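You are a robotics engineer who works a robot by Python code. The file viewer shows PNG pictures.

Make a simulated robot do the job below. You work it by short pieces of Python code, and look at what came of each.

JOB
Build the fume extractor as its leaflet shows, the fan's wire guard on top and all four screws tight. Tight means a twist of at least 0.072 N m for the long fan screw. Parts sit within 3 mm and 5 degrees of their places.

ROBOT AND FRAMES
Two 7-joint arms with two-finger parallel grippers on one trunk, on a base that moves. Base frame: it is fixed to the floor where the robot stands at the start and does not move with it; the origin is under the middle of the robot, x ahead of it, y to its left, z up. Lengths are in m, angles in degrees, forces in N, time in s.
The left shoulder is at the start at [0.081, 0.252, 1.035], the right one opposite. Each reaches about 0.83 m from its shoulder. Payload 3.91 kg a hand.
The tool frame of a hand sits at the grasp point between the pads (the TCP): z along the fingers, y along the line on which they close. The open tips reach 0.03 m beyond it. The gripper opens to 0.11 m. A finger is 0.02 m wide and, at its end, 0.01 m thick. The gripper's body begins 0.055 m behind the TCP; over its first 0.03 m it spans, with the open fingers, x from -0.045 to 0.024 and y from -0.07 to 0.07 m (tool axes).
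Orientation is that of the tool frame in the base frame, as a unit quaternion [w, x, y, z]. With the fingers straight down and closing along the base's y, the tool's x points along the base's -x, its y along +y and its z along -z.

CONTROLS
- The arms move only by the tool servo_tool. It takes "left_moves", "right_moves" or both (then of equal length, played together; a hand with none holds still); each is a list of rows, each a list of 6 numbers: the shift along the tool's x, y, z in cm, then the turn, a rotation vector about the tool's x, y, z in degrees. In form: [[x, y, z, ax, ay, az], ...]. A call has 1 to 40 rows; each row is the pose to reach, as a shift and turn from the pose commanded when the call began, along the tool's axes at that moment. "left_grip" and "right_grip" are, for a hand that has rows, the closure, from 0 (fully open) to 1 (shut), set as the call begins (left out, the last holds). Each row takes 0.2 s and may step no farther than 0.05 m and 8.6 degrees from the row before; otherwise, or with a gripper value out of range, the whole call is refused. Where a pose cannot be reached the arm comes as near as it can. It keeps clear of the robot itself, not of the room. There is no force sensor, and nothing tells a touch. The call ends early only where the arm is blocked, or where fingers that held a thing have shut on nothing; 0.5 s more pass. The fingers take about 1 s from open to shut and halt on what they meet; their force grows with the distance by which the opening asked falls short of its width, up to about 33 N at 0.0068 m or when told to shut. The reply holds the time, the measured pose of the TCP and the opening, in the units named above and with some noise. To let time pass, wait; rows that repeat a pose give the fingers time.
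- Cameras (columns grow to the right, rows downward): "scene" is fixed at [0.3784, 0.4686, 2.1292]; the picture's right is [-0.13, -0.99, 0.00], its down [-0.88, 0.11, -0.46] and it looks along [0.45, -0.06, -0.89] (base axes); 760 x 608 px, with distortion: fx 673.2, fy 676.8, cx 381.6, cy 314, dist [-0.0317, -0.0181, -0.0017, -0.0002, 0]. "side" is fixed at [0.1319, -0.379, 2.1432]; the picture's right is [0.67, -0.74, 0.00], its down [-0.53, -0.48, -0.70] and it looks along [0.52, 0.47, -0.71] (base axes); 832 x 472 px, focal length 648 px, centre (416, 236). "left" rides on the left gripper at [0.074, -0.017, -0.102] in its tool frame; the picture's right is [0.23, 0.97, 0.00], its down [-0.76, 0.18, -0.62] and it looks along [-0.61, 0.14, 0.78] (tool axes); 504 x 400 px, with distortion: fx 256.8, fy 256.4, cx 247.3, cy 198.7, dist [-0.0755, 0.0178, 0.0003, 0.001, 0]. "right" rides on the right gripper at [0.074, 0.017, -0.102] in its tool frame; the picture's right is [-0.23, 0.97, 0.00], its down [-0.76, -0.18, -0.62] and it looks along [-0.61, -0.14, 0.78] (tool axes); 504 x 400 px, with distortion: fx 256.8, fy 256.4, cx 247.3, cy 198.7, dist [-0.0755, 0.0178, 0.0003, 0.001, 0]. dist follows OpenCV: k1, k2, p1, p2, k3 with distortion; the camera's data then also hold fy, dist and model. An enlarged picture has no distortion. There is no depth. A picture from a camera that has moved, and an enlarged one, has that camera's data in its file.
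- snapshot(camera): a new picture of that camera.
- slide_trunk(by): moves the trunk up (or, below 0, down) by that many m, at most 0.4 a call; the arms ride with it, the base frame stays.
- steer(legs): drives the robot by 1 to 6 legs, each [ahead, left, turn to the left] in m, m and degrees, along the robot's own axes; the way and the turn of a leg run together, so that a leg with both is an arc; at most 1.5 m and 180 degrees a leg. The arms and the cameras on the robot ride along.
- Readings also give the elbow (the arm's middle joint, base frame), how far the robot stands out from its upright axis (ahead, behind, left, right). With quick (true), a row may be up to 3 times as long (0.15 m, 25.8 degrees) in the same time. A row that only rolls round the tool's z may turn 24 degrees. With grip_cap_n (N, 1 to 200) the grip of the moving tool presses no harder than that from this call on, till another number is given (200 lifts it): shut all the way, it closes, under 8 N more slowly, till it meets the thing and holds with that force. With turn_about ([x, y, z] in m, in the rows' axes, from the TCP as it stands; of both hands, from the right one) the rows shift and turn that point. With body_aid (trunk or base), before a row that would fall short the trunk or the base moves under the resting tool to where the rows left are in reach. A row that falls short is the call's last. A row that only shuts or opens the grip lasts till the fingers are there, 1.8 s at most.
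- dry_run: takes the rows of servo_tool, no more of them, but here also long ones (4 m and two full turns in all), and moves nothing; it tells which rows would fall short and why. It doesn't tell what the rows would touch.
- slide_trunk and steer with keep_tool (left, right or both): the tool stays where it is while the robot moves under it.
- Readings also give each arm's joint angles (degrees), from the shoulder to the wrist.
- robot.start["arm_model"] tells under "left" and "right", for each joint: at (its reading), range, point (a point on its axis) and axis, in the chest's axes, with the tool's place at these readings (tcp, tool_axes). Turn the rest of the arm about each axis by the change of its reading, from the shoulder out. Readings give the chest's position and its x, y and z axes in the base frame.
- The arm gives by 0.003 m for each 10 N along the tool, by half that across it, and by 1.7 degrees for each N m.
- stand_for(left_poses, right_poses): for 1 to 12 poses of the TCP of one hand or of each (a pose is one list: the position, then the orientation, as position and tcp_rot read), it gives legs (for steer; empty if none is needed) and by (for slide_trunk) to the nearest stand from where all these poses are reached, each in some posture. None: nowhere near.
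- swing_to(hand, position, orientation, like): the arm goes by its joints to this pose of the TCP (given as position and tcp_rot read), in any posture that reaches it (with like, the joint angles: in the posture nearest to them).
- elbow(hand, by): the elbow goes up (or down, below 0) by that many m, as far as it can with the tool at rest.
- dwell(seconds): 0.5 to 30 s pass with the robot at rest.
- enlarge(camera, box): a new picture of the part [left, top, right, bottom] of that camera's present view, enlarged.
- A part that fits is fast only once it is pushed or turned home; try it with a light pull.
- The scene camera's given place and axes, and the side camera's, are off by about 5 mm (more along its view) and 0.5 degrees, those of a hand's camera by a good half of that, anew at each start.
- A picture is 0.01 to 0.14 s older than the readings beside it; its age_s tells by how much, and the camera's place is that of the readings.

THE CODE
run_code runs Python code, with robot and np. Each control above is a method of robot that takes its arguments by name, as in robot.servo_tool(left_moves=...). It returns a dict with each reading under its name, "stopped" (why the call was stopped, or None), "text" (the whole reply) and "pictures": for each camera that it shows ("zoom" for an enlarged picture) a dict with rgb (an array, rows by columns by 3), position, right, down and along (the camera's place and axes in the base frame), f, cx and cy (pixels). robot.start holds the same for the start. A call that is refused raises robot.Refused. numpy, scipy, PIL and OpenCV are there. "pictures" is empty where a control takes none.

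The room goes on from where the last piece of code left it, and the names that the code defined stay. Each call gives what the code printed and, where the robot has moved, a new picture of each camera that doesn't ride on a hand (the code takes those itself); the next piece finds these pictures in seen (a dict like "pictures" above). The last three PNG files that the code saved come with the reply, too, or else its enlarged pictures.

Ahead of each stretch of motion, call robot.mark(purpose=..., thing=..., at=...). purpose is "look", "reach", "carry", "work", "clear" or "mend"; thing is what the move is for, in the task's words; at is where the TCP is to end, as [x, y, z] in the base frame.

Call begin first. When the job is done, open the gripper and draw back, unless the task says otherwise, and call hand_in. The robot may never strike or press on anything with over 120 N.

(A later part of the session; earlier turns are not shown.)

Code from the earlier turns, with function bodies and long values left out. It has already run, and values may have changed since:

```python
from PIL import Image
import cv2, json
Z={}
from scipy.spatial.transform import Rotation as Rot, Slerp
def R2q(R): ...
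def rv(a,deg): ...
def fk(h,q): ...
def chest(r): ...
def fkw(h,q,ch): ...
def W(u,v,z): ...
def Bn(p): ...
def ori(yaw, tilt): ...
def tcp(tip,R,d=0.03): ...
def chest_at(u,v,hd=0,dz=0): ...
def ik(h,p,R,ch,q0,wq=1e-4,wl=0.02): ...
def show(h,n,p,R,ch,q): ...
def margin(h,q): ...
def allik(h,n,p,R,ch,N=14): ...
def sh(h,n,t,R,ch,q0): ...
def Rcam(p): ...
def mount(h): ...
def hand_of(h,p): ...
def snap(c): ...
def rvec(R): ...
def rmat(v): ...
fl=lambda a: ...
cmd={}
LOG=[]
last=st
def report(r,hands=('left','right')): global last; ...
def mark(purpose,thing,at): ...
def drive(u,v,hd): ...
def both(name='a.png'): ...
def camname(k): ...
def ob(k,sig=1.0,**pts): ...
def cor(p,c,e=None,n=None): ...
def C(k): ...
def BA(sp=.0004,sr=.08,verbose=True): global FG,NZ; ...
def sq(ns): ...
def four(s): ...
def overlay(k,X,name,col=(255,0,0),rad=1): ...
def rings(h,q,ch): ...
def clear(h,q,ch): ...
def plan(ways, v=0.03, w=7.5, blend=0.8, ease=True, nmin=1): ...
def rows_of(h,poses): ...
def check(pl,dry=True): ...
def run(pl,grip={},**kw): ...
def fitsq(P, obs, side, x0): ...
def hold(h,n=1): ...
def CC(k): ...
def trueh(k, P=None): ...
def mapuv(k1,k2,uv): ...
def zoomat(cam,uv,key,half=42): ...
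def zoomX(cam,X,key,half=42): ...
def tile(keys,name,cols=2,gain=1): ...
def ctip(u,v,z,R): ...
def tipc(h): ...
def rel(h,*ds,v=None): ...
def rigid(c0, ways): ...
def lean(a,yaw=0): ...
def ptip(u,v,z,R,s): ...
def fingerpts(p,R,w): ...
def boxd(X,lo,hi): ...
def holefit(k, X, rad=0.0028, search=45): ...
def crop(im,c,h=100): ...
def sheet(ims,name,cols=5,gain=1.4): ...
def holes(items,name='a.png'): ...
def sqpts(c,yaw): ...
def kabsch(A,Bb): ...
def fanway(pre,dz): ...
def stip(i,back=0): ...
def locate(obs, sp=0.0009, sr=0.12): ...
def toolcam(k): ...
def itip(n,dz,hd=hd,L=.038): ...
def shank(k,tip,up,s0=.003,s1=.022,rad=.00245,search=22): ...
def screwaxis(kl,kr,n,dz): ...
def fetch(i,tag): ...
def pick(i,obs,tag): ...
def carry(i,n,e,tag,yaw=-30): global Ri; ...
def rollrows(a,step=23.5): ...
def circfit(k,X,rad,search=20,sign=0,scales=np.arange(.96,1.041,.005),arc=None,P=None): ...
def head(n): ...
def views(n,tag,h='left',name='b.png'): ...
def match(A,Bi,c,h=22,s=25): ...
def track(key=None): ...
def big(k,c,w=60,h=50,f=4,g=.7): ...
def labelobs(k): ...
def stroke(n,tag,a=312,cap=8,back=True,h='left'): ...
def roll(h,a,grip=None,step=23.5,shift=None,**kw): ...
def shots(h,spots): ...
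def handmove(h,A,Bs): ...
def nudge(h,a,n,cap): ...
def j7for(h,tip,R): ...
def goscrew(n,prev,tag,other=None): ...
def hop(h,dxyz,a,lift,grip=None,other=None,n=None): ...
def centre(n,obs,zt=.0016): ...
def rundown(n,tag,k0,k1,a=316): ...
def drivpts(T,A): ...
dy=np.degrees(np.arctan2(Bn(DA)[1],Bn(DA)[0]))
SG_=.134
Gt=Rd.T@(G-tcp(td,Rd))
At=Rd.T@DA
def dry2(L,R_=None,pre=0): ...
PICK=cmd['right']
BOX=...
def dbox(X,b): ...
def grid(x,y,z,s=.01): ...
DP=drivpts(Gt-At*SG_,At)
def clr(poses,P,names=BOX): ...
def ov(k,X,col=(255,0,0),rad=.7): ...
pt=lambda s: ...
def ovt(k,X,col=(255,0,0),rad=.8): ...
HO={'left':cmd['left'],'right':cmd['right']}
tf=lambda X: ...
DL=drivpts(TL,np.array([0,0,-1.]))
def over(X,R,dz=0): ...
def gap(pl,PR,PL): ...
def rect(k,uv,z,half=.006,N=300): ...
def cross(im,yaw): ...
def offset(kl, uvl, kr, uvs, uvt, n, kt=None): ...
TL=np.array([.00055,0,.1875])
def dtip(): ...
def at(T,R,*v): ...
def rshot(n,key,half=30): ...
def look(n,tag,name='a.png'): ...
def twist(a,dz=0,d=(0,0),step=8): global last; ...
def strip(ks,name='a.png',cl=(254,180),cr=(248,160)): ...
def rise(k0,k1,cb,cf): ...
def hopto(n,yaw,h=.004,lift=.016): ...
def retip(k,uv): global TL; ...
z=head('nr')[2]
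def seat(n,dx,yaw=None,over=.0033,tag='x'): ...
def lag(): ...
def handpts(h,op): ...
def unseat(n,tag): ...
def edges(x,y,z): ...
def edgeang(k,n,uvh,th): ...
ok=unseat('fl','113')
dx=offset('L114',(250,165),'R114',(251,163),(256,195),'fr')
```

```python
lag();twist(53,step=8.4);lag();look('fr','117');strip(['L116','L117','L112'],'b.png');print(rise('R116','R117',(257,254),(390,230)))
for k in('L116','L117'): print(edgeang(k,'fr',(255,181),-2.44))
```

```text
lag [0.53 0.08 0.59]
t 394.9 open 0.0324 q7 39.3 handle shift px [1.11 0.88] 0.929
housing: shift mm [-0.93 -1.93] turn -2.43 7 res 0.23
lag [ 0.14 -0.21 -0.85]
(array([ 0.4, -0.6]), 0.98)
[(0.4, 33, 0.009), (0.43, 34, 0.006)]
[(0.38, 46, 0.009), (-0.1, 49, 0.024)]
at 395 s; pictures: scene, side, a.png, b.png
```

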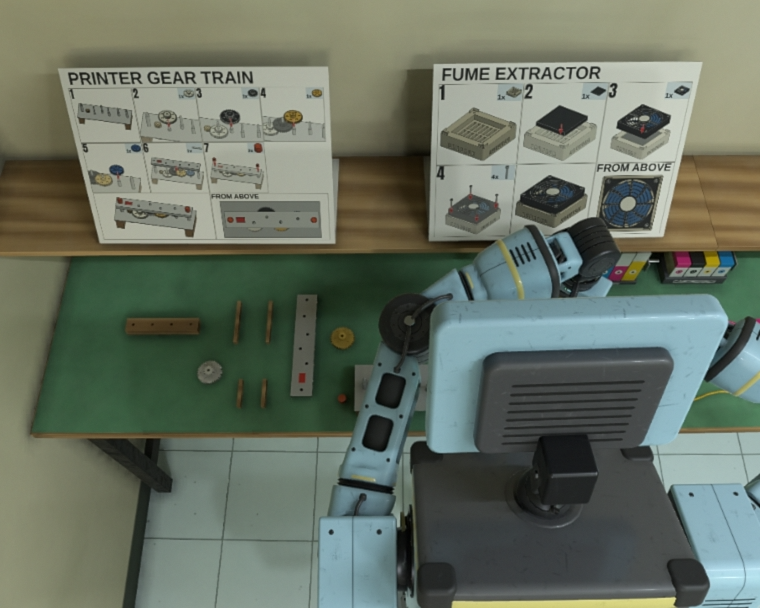

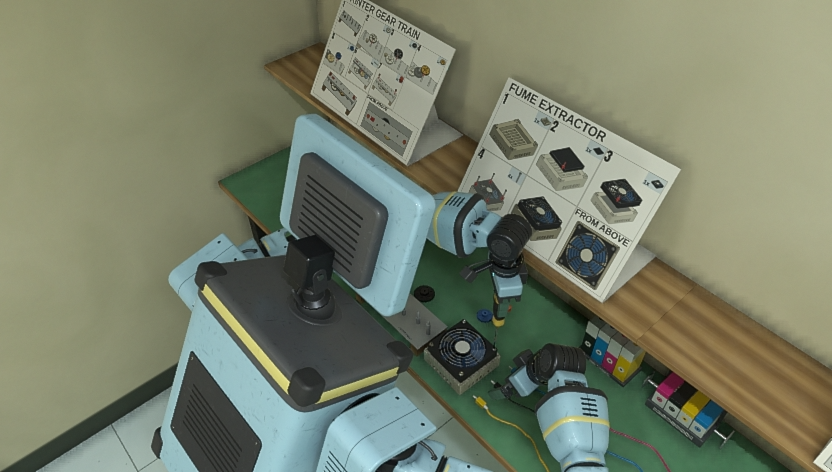

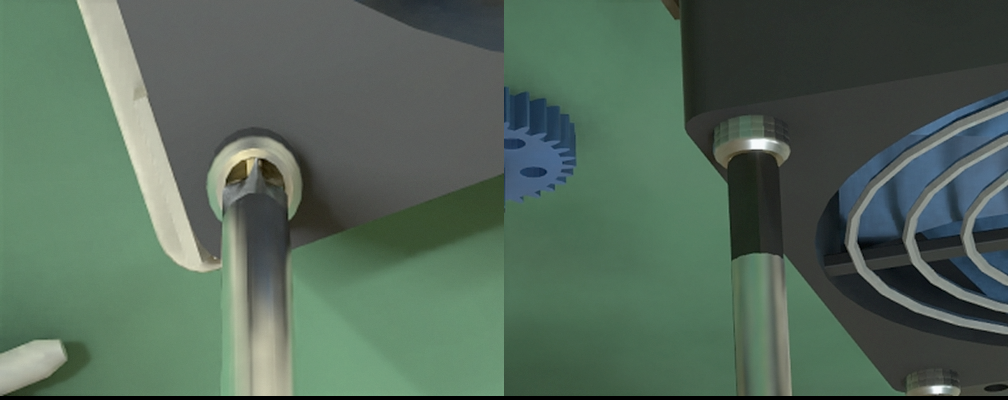

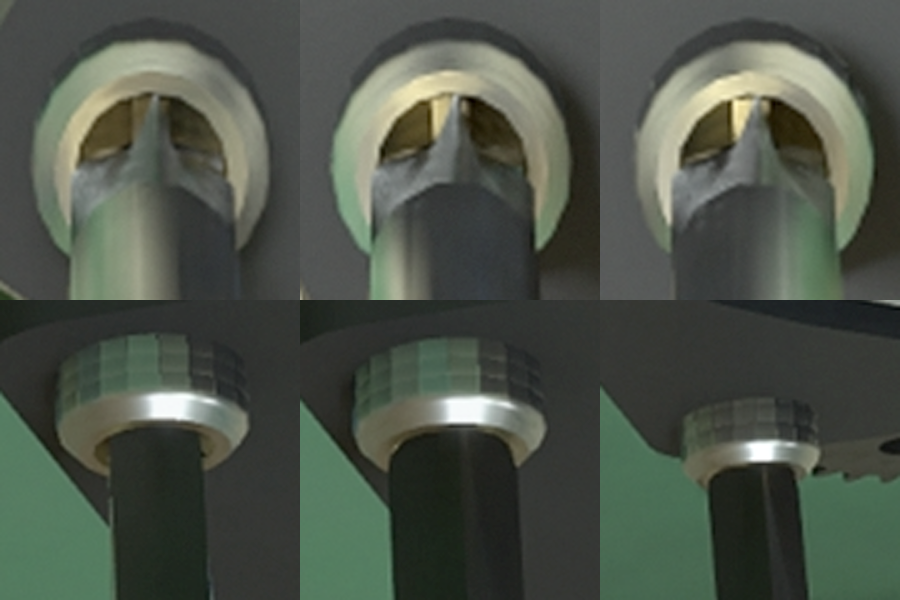

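```python
ok=unseat('fr','118');print(ok)
a=rect('L114fl',(256,200),z);Image.fromarray(np.hstack([a,cross(a,-20)])).save('a.png')
OFF=W(0,.05,.09)
pLh,RLh=HO['left'];pRh,RRh=HO['right'];tLh=pLh+RLh[:,2]*.03+OFF;tRh=pRh+RRh[:,2]*.03+OFF
l0,Rl0=tipc('left'),cmd['left'][1];r0,Rr0=tipc('right'),cmd['right'][1]
sl=Slerp([0,1],Rot.from_matrix([Rl0,RLh]))
wl=[(l0+W(-.008,0,.022),Rl0,.018),(l0+(tLh-l0)*.4+W(-.022,.015,.015),sl(.5).as_matrix()),(tLh,RLh)]
wr=[(r0+W(0,-.008,.012),ori(90,33)),(W(.85,.045,1.01),ori(90,50)),(tRh-RRh[:,2]*.05,RRh)]
pl=plan({'right':wr,'left':wl},w=8.2);check(pl)
clr(pl['left'],DL,['housing']);clr(pl['left'],handpts('left',.033),['shelf','leaf']);clr(pl['right'],handpts('right',.11),['shelf','leaf'])
gap(pl,handpts('right',.11),np.vstack([DL,handpts('left',.033)]))
```

```text
housing: shift mm [-0.93 -1.93] turn -2.43 7 res 0.23
t 396.0 stopped None chest [0.4774, 0.2438, 1.1257] [0.8724, -0.1043, -0.4776]
left tipB [0.8931 0.1799 1.0311] open 0.0324 q [132.8, -10.0, -85.1, 61.4, 101.3, -98.3, 43.1] elbowB [0.77 0.46 1.2 ]
   cam-cmd mm [ 0.64 -2.11  3.67] read-cmd [-0.29 -3.06  3.33] rot [ 0.142 -0.216  0.437]
   clear [0.034 0.727 1.138]
housing: shift mm [-0.93 -1.96] turn -2.45 7 res 0.27
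True
right 12 rows; shelf mm [76 75 74 73 72 71 71 71 71 71 70 70] wall 1.219 low 1.010 margin 27 err 0.0000 [ 97.  70. -52. 108. 137. -72. -55.]
left 12 rows; shelf mm [37 48 57 65 73 79 82 81 78 74 68 65] wall 0.588 low 1.004 margin 13 err 0.0000 [108.  11. -65. 100.  87. -59.  -5.]
every row is in reach
   housing [  6  18  23  34  50  67  87 110 133 152 160 164]
   shelf [23 30 36 41 47 51 54 53 52 50 49 48]
   leaf [38 45 52 58 63 68 70 70 68 67 66 65]
   shelf [84 82 71 61 56 52 48 48 48 48 48 48]
   leaf [104 101  95  84  77  72  68  66  65  65  65  65]
[78, 87, 89, 89, 91, 96, 93, 80, 68, 60, 55, 53]
at 396 s; pictures: scene, side, b.png, a.png
```

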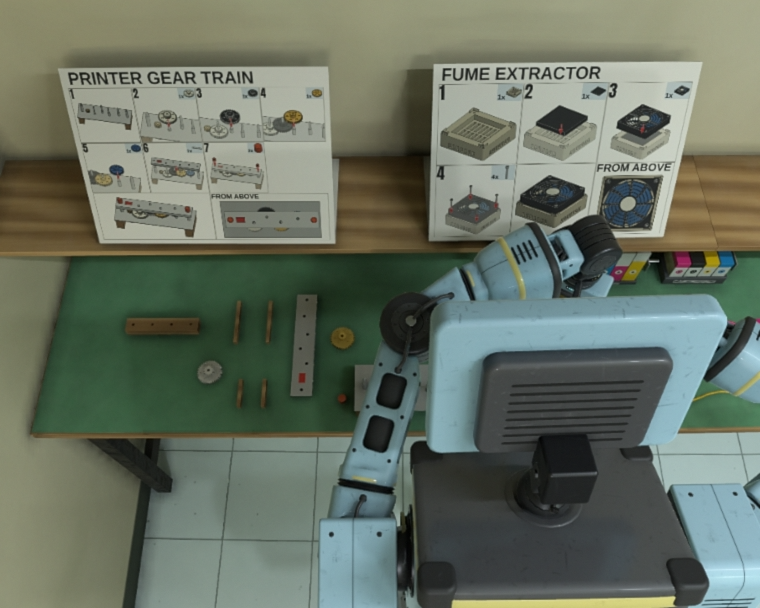

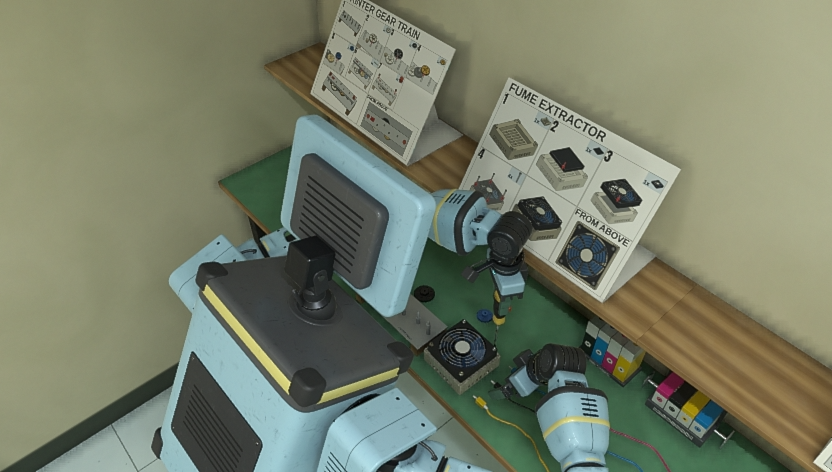

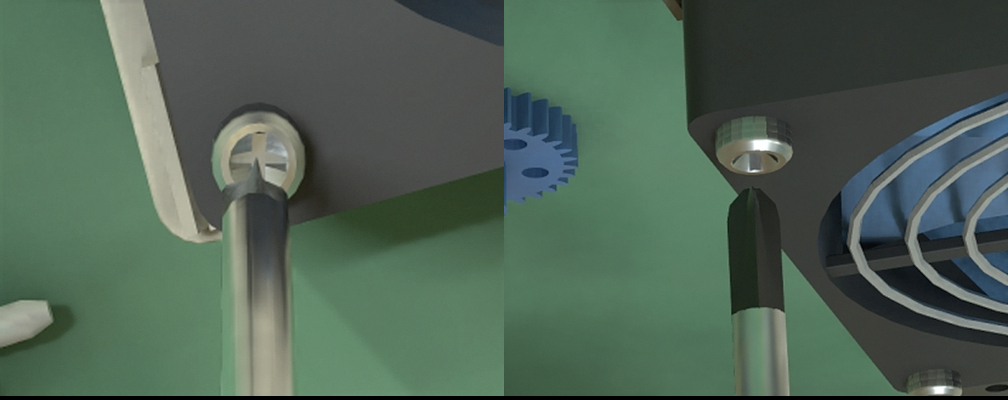

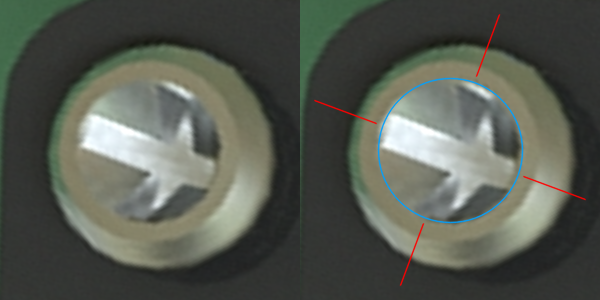

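```python
p=robot.enlarge(camera='scene',box=[425,50,705,245])['pictures']['zoom'];Image.fromarray(p['rgb']).save('a.png')
for n in['nr','nl','fl','fr']: zoomX('right',head(n),'R119'+n,21)
tile(['R119'+n for n in['fl','fr','nl','nr']],'b.png',gain=1.4)
zoomat('right',(262,160),'R120',85);zoomat('side',(588,255),'d120',62)
tile([Z['R120']['rgb'][::-1,::-1],Z['d120']['rgb'][30:430,160:664]],'c.png',gain=1.3)
```

```text
at 396 s; pictures: a.png, b.png, c.png
```

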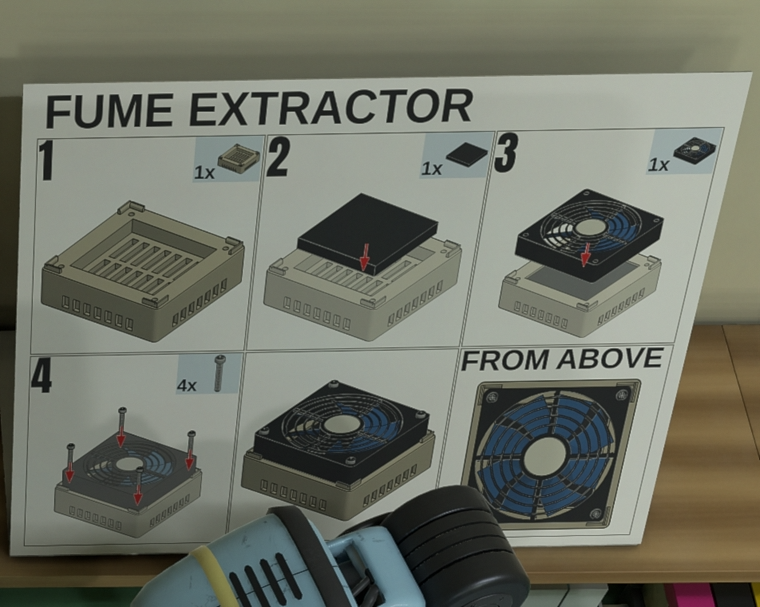

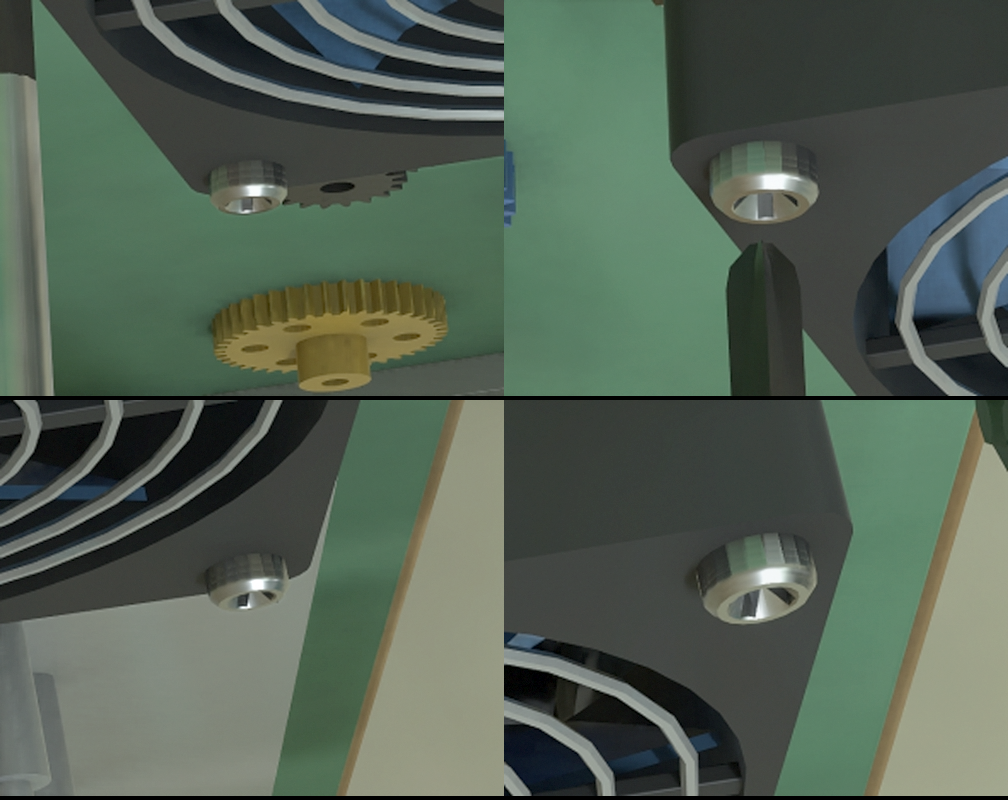

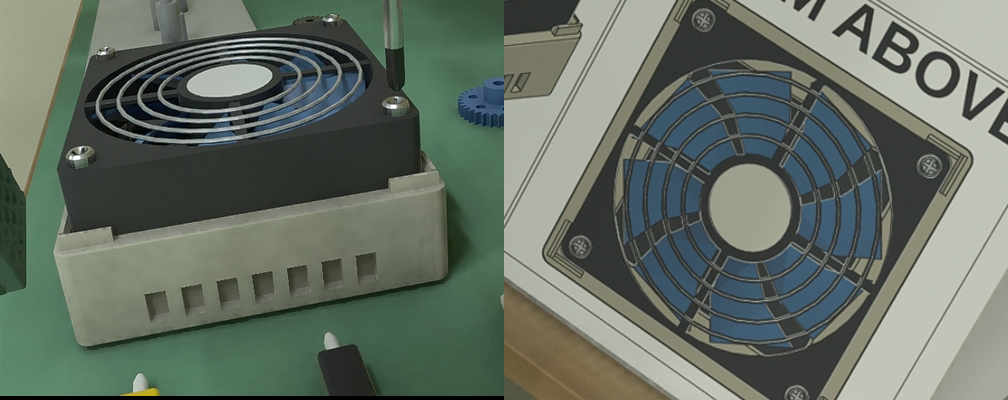

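```python
mark('carry','screwdriver',pl['left'][-1][0]);r=run(pl)
Z['L121'],Z['R121']=snap('left'),snap('right');zoomat('right',(225,130),'R122',110)
pR,RR_=trueh('R121',C('R121'));pL,RL_=trueh('L121',C('L121'))
Tt=RR_.T@(pL+RL_@TL-pR);Att=RR_.T@RL_@np.array([-.009,0,-1.]);print('grip point in right frame',Tt+Att*SG_,Att,'want',Gt+[0,0,.05],At)
Image.fromarray(cv2.resize(ovt('R122',DP+[0,0,.05],rad=.6),None,fx=2,fy=2)).save('a.png')
```

```text
t 398.8 stopped None chest [0.4768, 0.2444, 1.1282] [0.8732, -0.1044, -0.476]
right tipB [0.8483 0.07   1.072 ] open 0.1099 q [99.4, 71.7, -55.9, 108.2, 138.2, -70.6, -56.9] elbowB [ 0.59 -0.26  1.09]
   cam-cmd mm [-1.95 -1.44 -0.35] read-cmd [-1.78  0.21 -0.09] rot [ 0.425 -0.149 -0.63 ]
left tipB [0.8506 0.1293 1.0639] open 0.0324 q [111.5, 12.6, -69.4, 99.4, 90.2, -55.4, -5.4] elbowB [0.79 0.6  1.09]
   cam-cmd mm [-0.45 -2.11  3.57] read-cmd [-1.33 -1.77  2.  ] rot [ 0.101 -0.177  0.222]
   clear [0.073 1.314 1.032]
   clear [0.065 0.584 1.026]
grip point in right frame [-0.0009 -0.0022  0.0761] [-0.9121  0.0052  0.4101] want [-0.      0.      0.0746] [-0.9051 -0.      0.4251]
at 399 s; pictures: scene, side, a.png
```

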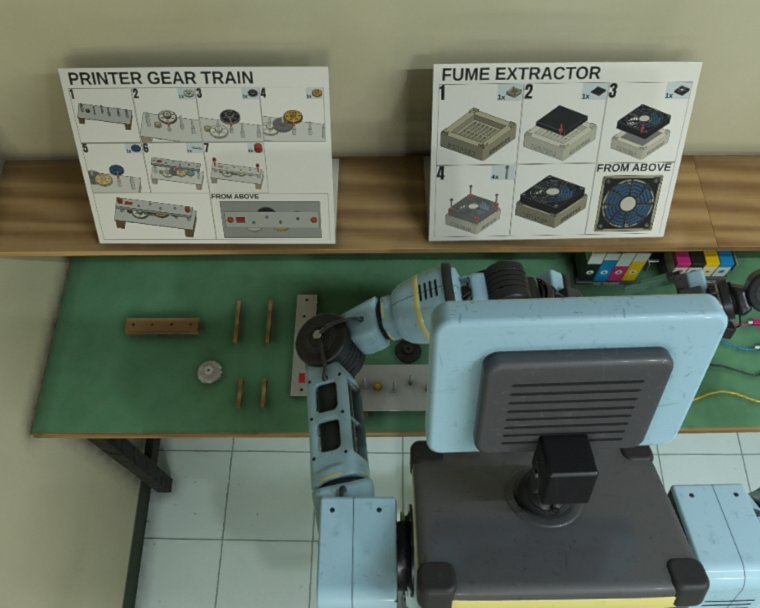

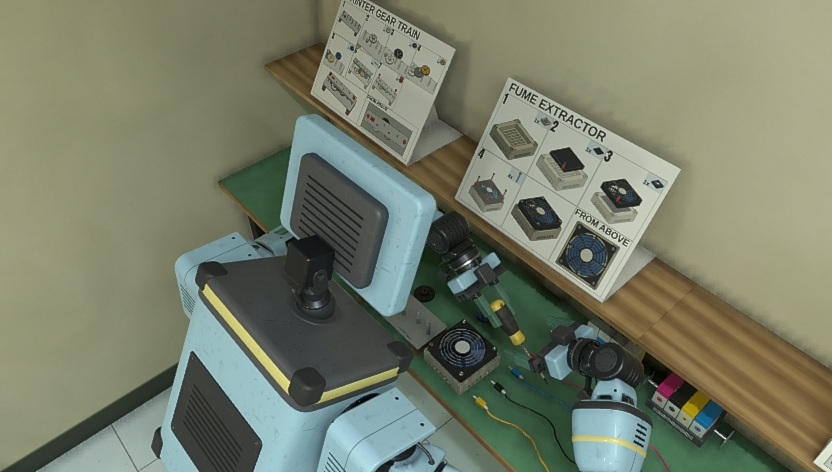

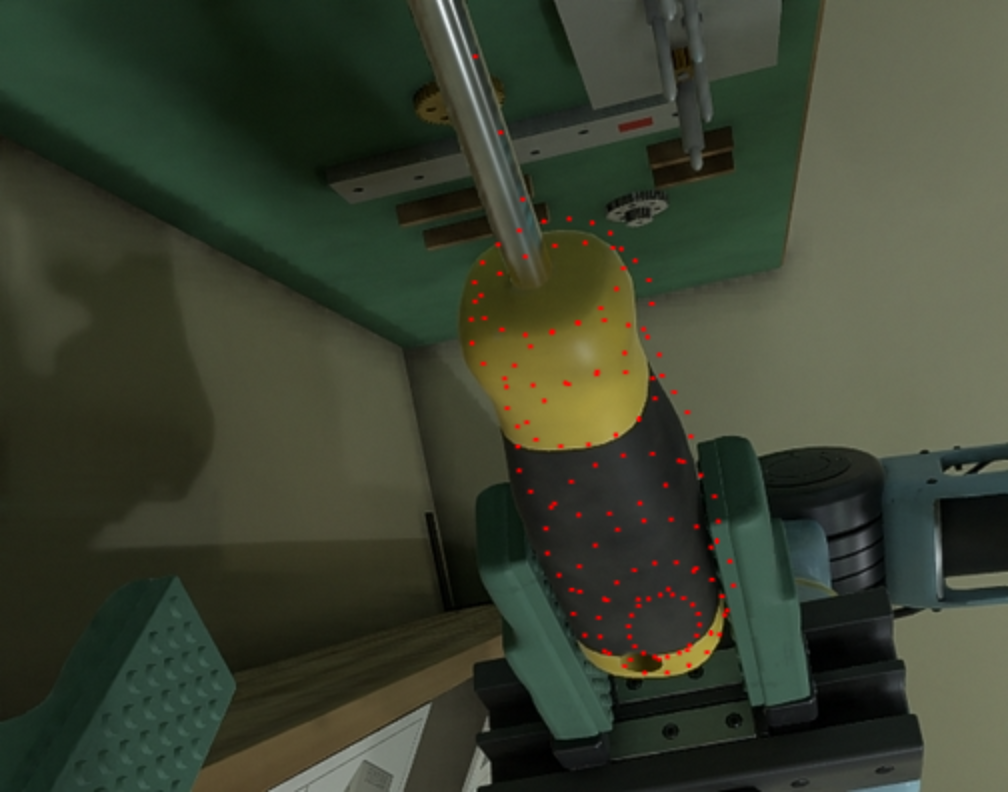

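```python
p0,Ra=cmd['right'];d=Ra@np.array([-.0009,-.002,.0512])
pl={'right':[(p0+d*f,Ra) for f in(.2,.55,.87,1)]}
mark('reach','screwdriver',p0+d);r=run(pl,{'right':.042})
zoomat('right',(215,130),'R123',130)
r=run(hold('right',2),{'right':0.},grip_cap_n=200);zoomat('right',(215,130),'R124',130);zoomat('left',(250,145),'L124',105)
tile([ovt('R87',DP),ovt('R123',DP),ovt('R124',DP),'L124'],'a.png',gain=1.2);print(r['left_opening'],r['right_opening'])
```

```text
t 400.6 stopped None chest [0.4766, 0.2444, 1.1286] [0.8735, -0.1044, -0.4754]
right tipB [0.8505 0.1143 1.05  ] open 0.042 q [99.0, 67.8, -59.6, 111.8, 133.8, -63.8, -54.1] elbowB [ 0.61 -0.25  1.08]
   cam-cmd mm [-1.62 -1.93  2.35] read-cmd [-2.14 -1.49  1.13] rot [ 0.292 -0.291 -0.591]
   clear [0.07  1.271 1.024]
t 401.4 stopped None chest [0.4766, 0.2444, 1.1286] [0.8735, -0.1044, -0.4755]
right tipB [0.8504 0.1143 1.05  ] open 0.0302 q [99.0, 67.9, -59.5, 111.8, 133.8, -63.7, -54.2] elbowB [ 0.61 -0.25  1.08]
   cam-cmd mm [-1.74 -1.94  2.39] read-cmd [-2.23 -1.5   1.03] rot [ 0.327 -0.301 -0.653]
   clear [0.07  1.271 1.024]
0.0324 0.0302
at 401 s; pictures: scene, side, a.png
```

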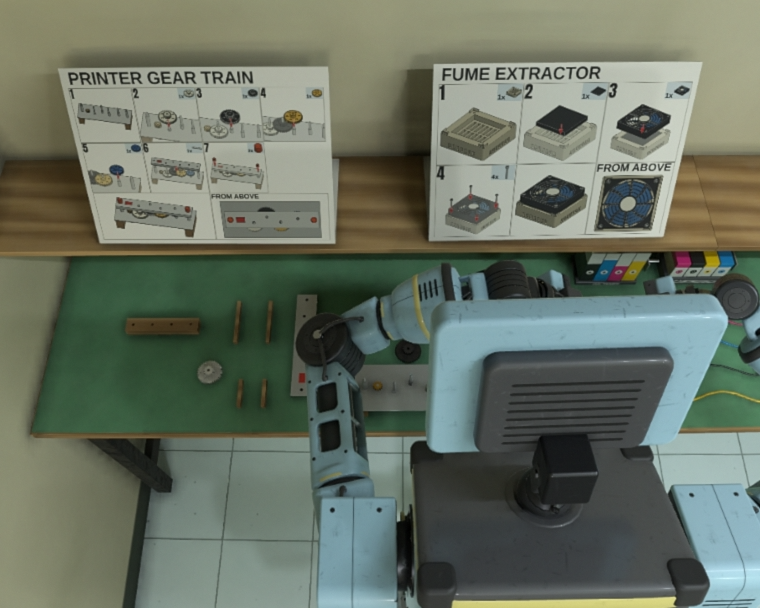

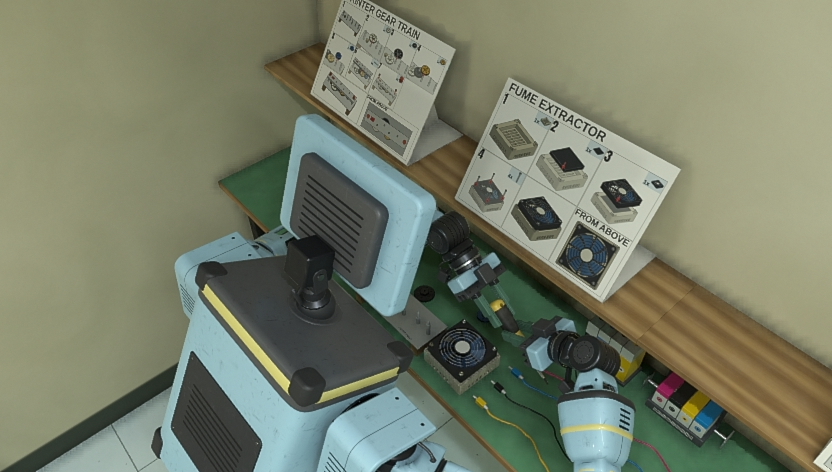

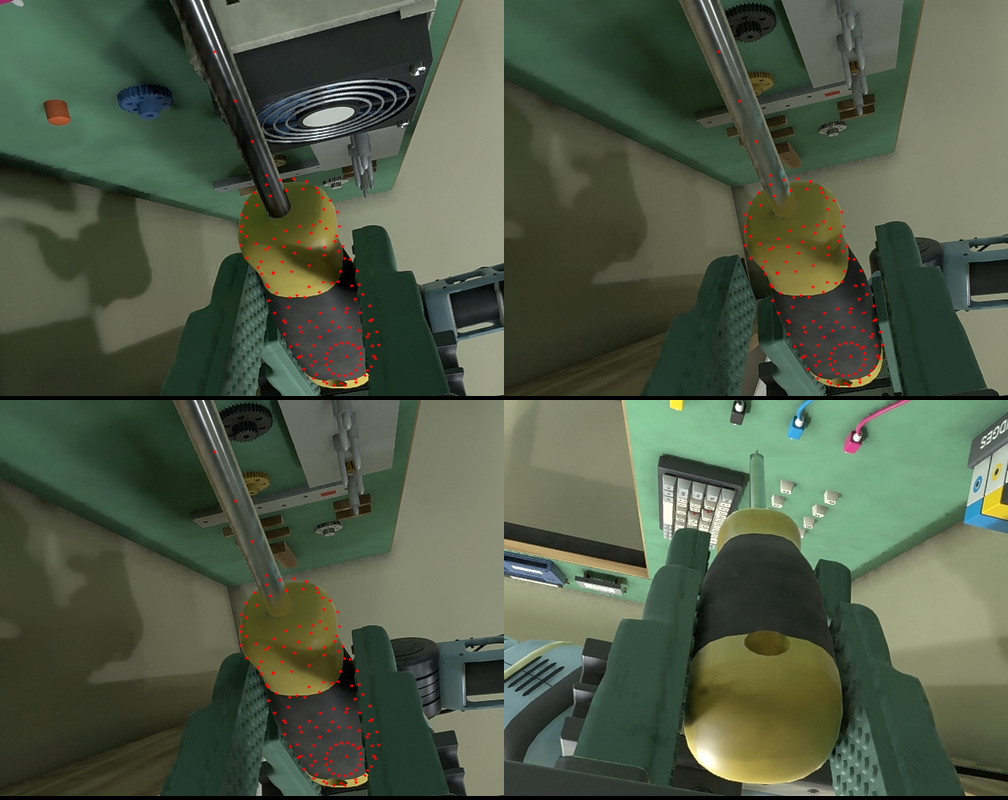

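```python
l0,Rl0=tipc('left'),cmd['left'][1]
pl=plan({'left':[(l0-Rl0[:,2]*.075,Rl0,.025),(W(.80,.33,1.11),ori(-90,52),.04)]});pl['left']=[cmd['left']]*2+pl['left'];check(pl,False);clr(pl['left'],handpts('left',.11),['shelf'])
mark('clear','screwdriver',pl['left'][-1][0]);r=run(pl,{'left':.11})
zoomat('right',(215,130),'R125',130)
if r['right_opening']>.028:
    mark('carry','screwdriver',cmd['right'][0]-[0,0,.09]);bl,br=r['left_position'],r['right_position']
    r=robot.slide_trunk(by=-.09);print(r['stopped'],np.array(r['left_position'])-bl,np.array(r['right_position'])-br)
    for h in cmd: cmd[h]=(cmd[h][0]-[0,0,.09],cmd[h][1])
    report(r)
zoomat('right',(215,130),'R126',130);tile([ovt('R125',DP),ovt('R126',DP)],'a.png',gain=1.2)
```

```text
left 10 rows; shelf mm [ 65  65  65  66  67  73  84  97 111 118] wall 0.424 low 1.010 margin 22 err 0.0000 [105.  41. -49. 122. 107. -71.  -9.]
   shelf [ 48  48  48  49  49  55  67  80  93 100]
t 404.8 stopped None chest [0.4767, 0.2442, 1.1284] [0.8734, -0.1044, -0.4757]
left tipB [0.8014 0.3298 1.1136] open 0.1094 q [110.0, 43.5, -54.9, 121.8, 110.4, -66.5, -10.9] elbowB [0.72 0.76 1.1 ]
   cam-cmd mm [ 1.5  -0.12  3.53] read-cmd [ 0.11 -0.25  3.03] rot [ 0.262 -0.283  0.463]
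   clear [0.12  0.416 1.032]
None [-0.0006 -0.0017 -0.0917] [ 0.0014 -0.0012 -0.0907]
t 406.4 stopped None chest [0.491, 0.2426, 1.0424] [0.8228, -0.0984, -0.5598]
left tipB [0.8004 0.3281 1.0244] open 0.1094 q [102.0, 34.3, -37.3, 124.8, 101.5, -80.4, -4.3] elbowB [0.75 0.72 0.95]
   cam-cmd mm [ 0.47 -1.75  4.29] read-cmd [-0.29 -2.01  1.33] rot [ 0.135 -0.334  0.577]
right tipB [0.8499 0.1138 0.9591] open 0.0302 q [76.2, 54.2, -20.1, 115.0, 117.5, -79.8, -40.7] elbowB [ 0.63 -0.22  0.9 ]
   cam-cmd mm [-2.24 -2.45  1.5 ] read-cmd [-0.47 -2.81  0.23] rot [ 0.298 -0.253 -0.742]
at 406 s; pictures: scene, side, a.png
```

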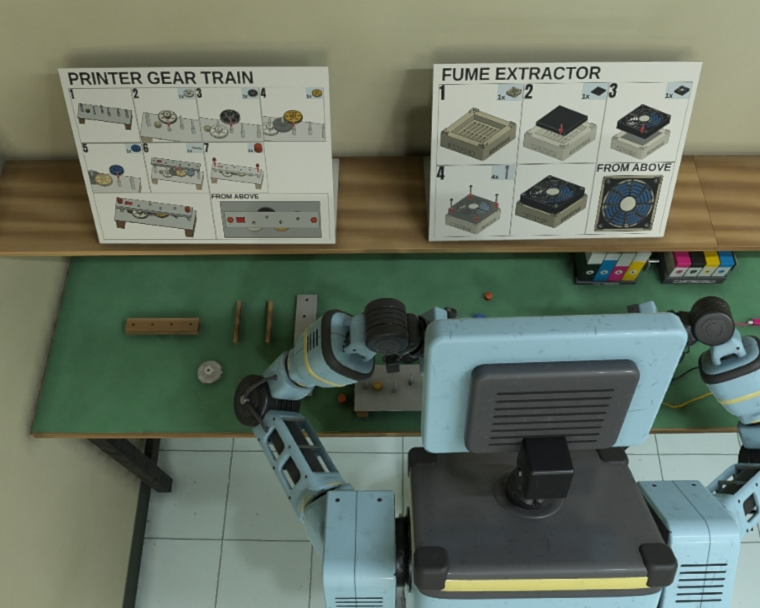

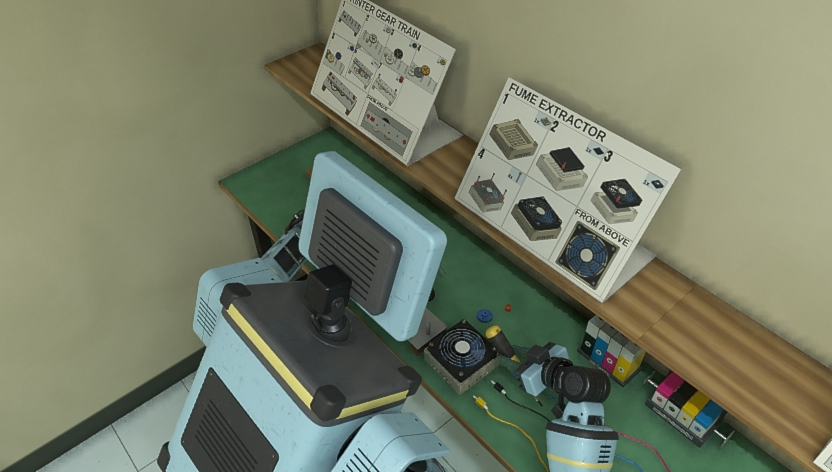

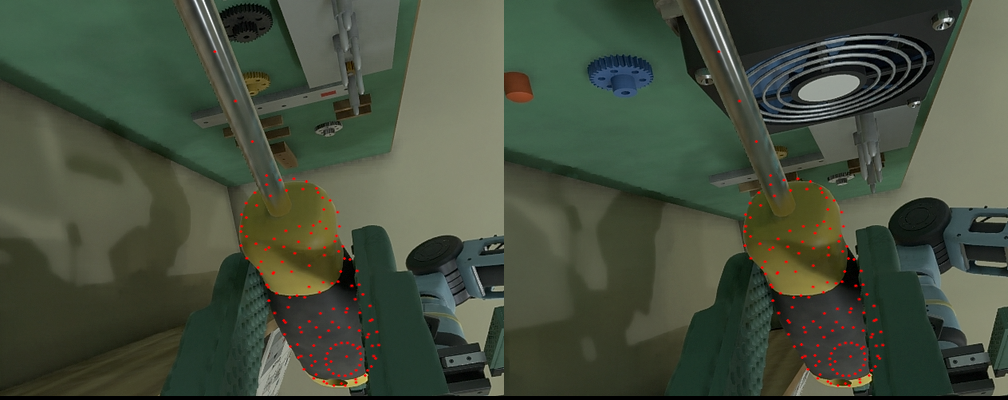

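```python
pk,Rk=PICK;tk=pk+Rk[:,2]*.03;print(Bn(tk))
BOX['housing']=((.772,.166,.8),(.907,.302,.872))
wr=[(W(.895,.10,.905),ori(66,45),.03),(W(.95,.105,.86),ori(42,33),.03),(W(1.02,.125,.841),ori(22,29),.03),(W(1.07,.158,.835),ori(dy+12,28),.022),(tk+W(-.002,0,.022),Rk,.018),(tk+W(0,0,.007),Rk,.01)]
pl=plan({'right':wr});check(pl)
print('hand');clr(pl['right'],handpts('right',.03),['ink','housing','shelf']);print('driver');clr(pl['right'],DP,['ink','housing','table'])
q=np.array(last['right_joint angles']);ch=chest(last)
for p,R in pl['right']:
    q,e=ik('right',p,R,ch,q);Xr=rings('right',q,ch);print(q.round(),Bn(fkw('right',q,ch)[2][3]).round(2),'table %.3f housing %.3f ink %.3f'%(dbox(Xr,BOX['table']),dbox(Xr,BOX['housing']),dbox(Xr,BOX['ink'])))
```

```text
[1.0885 0.2016 0.8068]
right 18 rows; shelf mm [78 84 90 93 92 87 81 71 57 43 34 30 30 31 33 37 45 50] wall 0.980 low 0.834 margin 23 err 0.0000 [109.  17. -70.  77.  48. -88.  60.]
every row is in reach
hand
   ink [156 152 149 142 131 119 107  94  77  59  44  32  25  33  49  63  66  66]
   housing [90 81 74 65 55 45 41 49 51 38 43 18  9 13 20 23 20 20]
   shelf [74 79 84 86 84 79 74 69 64 65 68 70 72 74 77 81 89 94]
driver
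   ink [206 195 180 165 147 128 110  92  73  62  57  63  71  85  98 108 110 110]
   housing [84 73 60 47 38 40 48 61 70 80 74 57 37 31 37 43 45 46]
   table [65 59 54 49 44 39 34 30 24 18 14 12  9  7  5  1  0  0]
[ 77.  55. -21. 115. 114. -79. -37.] [ 0.63 -0.22  0.9 ] table 0.066 housing 0.250 ink 0.216
[ 77.  56. -22. 117. 108. -78. -31.] [ 0.63 -0.22  0.9 ] table 0.070 housing 0.247 ink 0.220
[ 77.  56. -24. 119. 101. -77. -25.] [ 0.63 -0.22  0.91] table 0.072 housing 0.242 ink 0.223
[ 78.  56. -26. 120.  94. -77. -18.] [ 0.63 -0.22  0.91] table 0.071 housing 0.235 ink 0.224
[ 80.  55. -30. 121.  87. -78. -10.] [ 0.64 -0.22  0.91] table 0.065 housing 0.223 ink 0.219
[ 83.  53. -34. 120.  80. -80.  -2.] [ 0.65 -0.21  0.91] table 0.056 housing 0.209 ink 0.211
[ 86.  50. -38. 119.  74. -83.   6.] [ 0.67 -0.2   0.91] table 0.047 housing 0.192 ink 0.201
[ 89.  47. -42. 116.  68. -85.  13.] [ 0.68 -0.18  0.91] table 0.039 housing 0.175 ink 0.187
[ 92.  43. -47. 112.  63. -87.  20.] [ 0.7  -0.17  0.91] table 0.034 housing 0.158 ink 0.168
[ 95.  39. -49. 106.  58. -88.  26.] [ 0.72 -0.14  0.91] table 0.032 housing 0.138 ink 0.147
[ 96.  34. -50. 101.  53. -91.  31.] [ 0.74 -0.12  0.91] table 0.028 housing 0.117 ink 0.130
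[ 98.  29. -52.  96.  50. -92.  36.] [ 0.75 -0.1   0.91] table 0.031 housing 0.100 ink 0.119
[100.  25. -54.  91.  47. -92.  41.] [ 0.77 -0.07  0.92] table 0.037 housing 0.086 ink 0.107
[103.  23. -59.  86.  46. -92.  47.] [ 0.78 -0.06  0.93] table 0.050 housing 0.078 ink 0.098
[107.  20. -65.  82.  48. -90.  54.] [ 0.79 -0.04  0.95] table 0.070 housing 0.073 ink 0.097
[110.  18. -69.  79.  49. -89.  59.] [ 0.79 -0.03  0.96] table 0.082 housing 0.070 ink 0.099
[109.  17. -70.  78.  48. -88.  60.] [ 0.79 -0.02  0.96] table 0.079 housing 0.063 ink 0.099
[109.  17. -70.  77.  48. -88.  60.] [ 0.79 -0.02  0.96] table 0.077 housing 0.059 ink 0.097
at 406 s; pictures: scene, side
```

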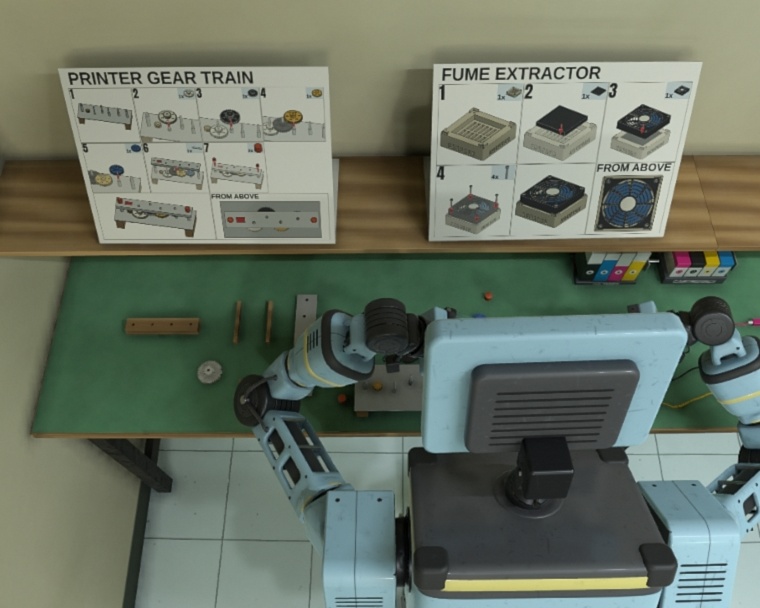

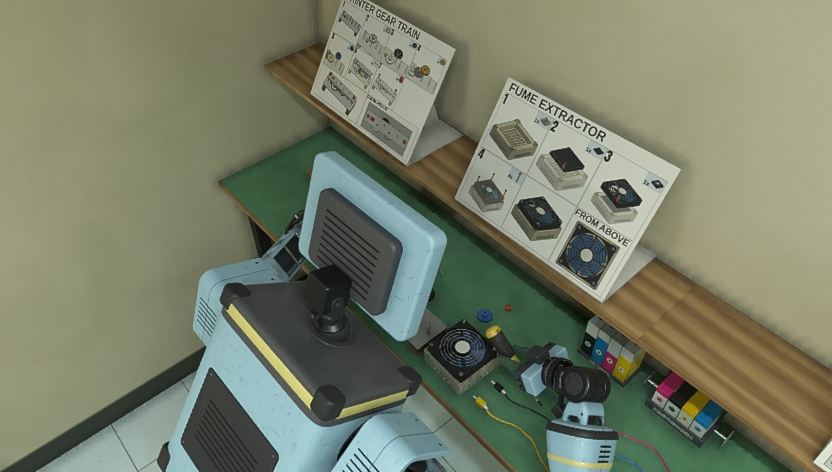

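```python
P_=pl['right'];mark('carry','screwdriver',pk)
r=run({'right':P_[:7]})
ez=r['right_elbow'][2]
if ez<.935:
    r=robot.elbow(hand='right',by=float(.97-ez));report(r,['right'])
if .93<r['right_elbow'][2]<1.01 and r['chest position'][2]<1.055:
    check({'right':P_[7:]},False);r=run({'right':P_[7:]})
Z['L127'],Z['R127']=both('a.png');zoomX('left',W(1.05,.2,.82),'L128',70);zoomat('right',(215,130),'R128',130);tile(['L128',ovt('R128',DP)],'b.png',gain=1.4)
```

```text
t 408.1 stopped None chest [0.4914, 0.2427, 1.0424] [0.8225, -0.0985, -0.5601]
right tipB [0.937  0.1037 0.872 ] open 0.0302 q [85.9, 51.0, -38.5, 119.3, 73.9, -81.5, 6.2] elbowB [ 0.67 -0.2   0.91]
   cam-cmd mm [ 0.11 -0.1   0.92] read-cmd [ 0.15 -1.16 -0.25] rot [ 0.371 -0.476 -0.255]
   clear [0.083 1.186 0.845]
t 409.4 stopped None chest [0.4921, 0.242, 1.0407] [0.8223, -0.0983, -0.5605]
right tipB [0.9359 0.103  0.8716] open 0.0302 q [101.9, 59.1, -59.8, 119.3, 80.0, -68.8, 9.0] elbowB [ 0.66 -0.23  0.97]
   cam-cmd mm [-0.95 -0.91  0.43] read-cmd [-0.1  -1.59 -0.25] rot [ 0.139 -0.595 -0.366]
right 11 rows; shelf mm [71 57 43 33 29 29 31 32 33 38 41] wall 0.981 low 0.893 margin 28 err 0.0000 [114.  18. -78.  78.  54. -84.  64.]
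t 411.9 stopped None chest [0.4913, 0.2422, 1.0433] [0.8232, -0.0984, -0.5591]
right tipB [1.0873 0.202  0.8169] open 0.0302 q [109.1, 17.4, -70.5, 78.4, 47.7, -87.2, 60.7] elbowB [ 0.8  -0.03  0.96]
   cam-cmd mm [-1.52  0.3   2.94] read-cmd [ 0.43 -0.48  2.01] rot [-0.39  -0.568 -0.21 ]
   clear [0.048 0.981 0.895]
at 412 s; pictures: scene, side, a.png, b.png
```

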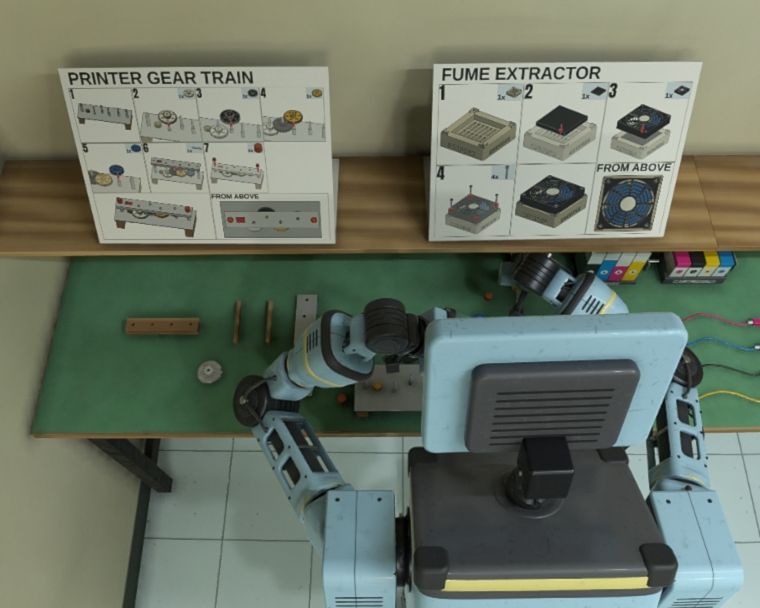

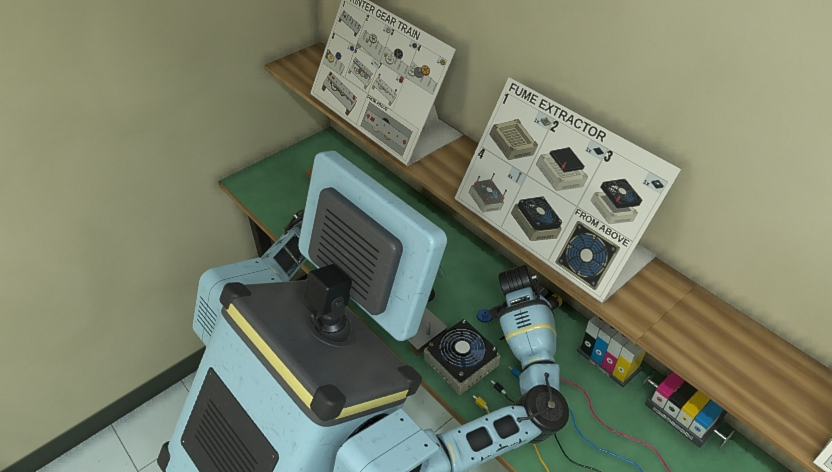

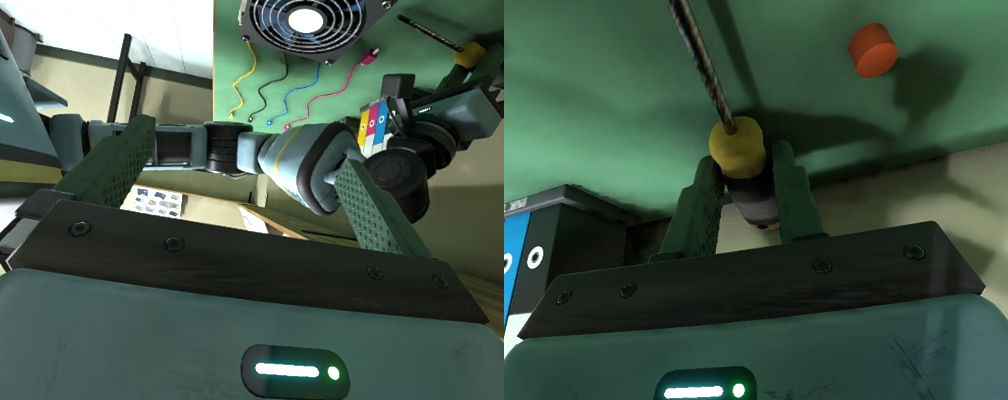

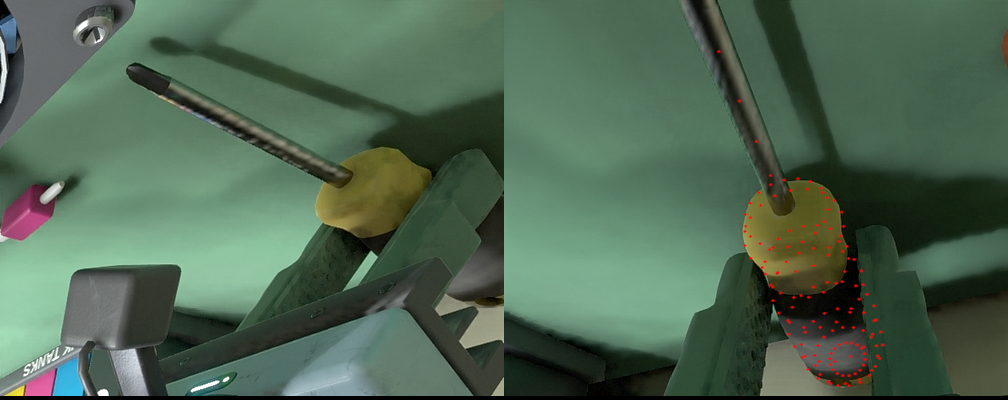

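```python
for l in LOG:
    if l[0]=='right' and 340<l[1]<353: print(l[1],Bn(l[2]+l[3][:,2]*.03),Bn(l[5]+l[3][:,2]*.03),Bn(l[4][0]+l[4][1][:,2]*.03))
p0,Ra=cmd['right'];r=run({'right':[(p0-[0,0,z],Ra) for z in(.004,.0075,.009)]})
zoomX('left',W(1.05,.2,.82),'L129',70);zoomat('right',(215,130),'R129',130);Z['R130']=snap('right');tile(['L129',ovt('R129',DP),'R130'],'b.png',gain=1.4)
print(match(Z['R128']['rgb'],Z['R129']['rgb'],(290,240),45,12))
```

```text
348.9 [1.0767 0.2022 0.8363] [1.0773 0.2018 0.8355] [1.0765 0.2023 0.8338]
350.3 [1.0899 0.2009 0.8077] [1.0892 0.2015 0.8086] [1.0885 0.2016 0.8068]
350.8 [1.0901 0.2009 0.8077] [1.0893 0.2014 0.8086] [1.0885 0.2016 0.8068]
352.0 [1.0846 0.1998 0.8273] [1.0853 0.2001 0.8275] [1.0835 0.1996 0.8268]
t 412.7 stopped None chest [0.491, 0.2423, 1.0433] [0.8235, -0.0985, -0.5588]
right tipB [1.089  0.2022 0.8099] open 0.0302 q [108.4, 17.3, -70.7, 78.2, 47.1, -86.6, 60.7] elbowB [ 0.79 -0.03  0.95]
   cam-cmd mm [0.13 0.41 4.94] read-cmd [-0.24  0.14  2.81] rot [-0.422 -0.72  -0.207]
   clear [0.055 0.981 0.891]
(array([0.3763, 0.5159]), np.float32(0.99019384))
at 413 s; pictures: scene, side, b.png
```

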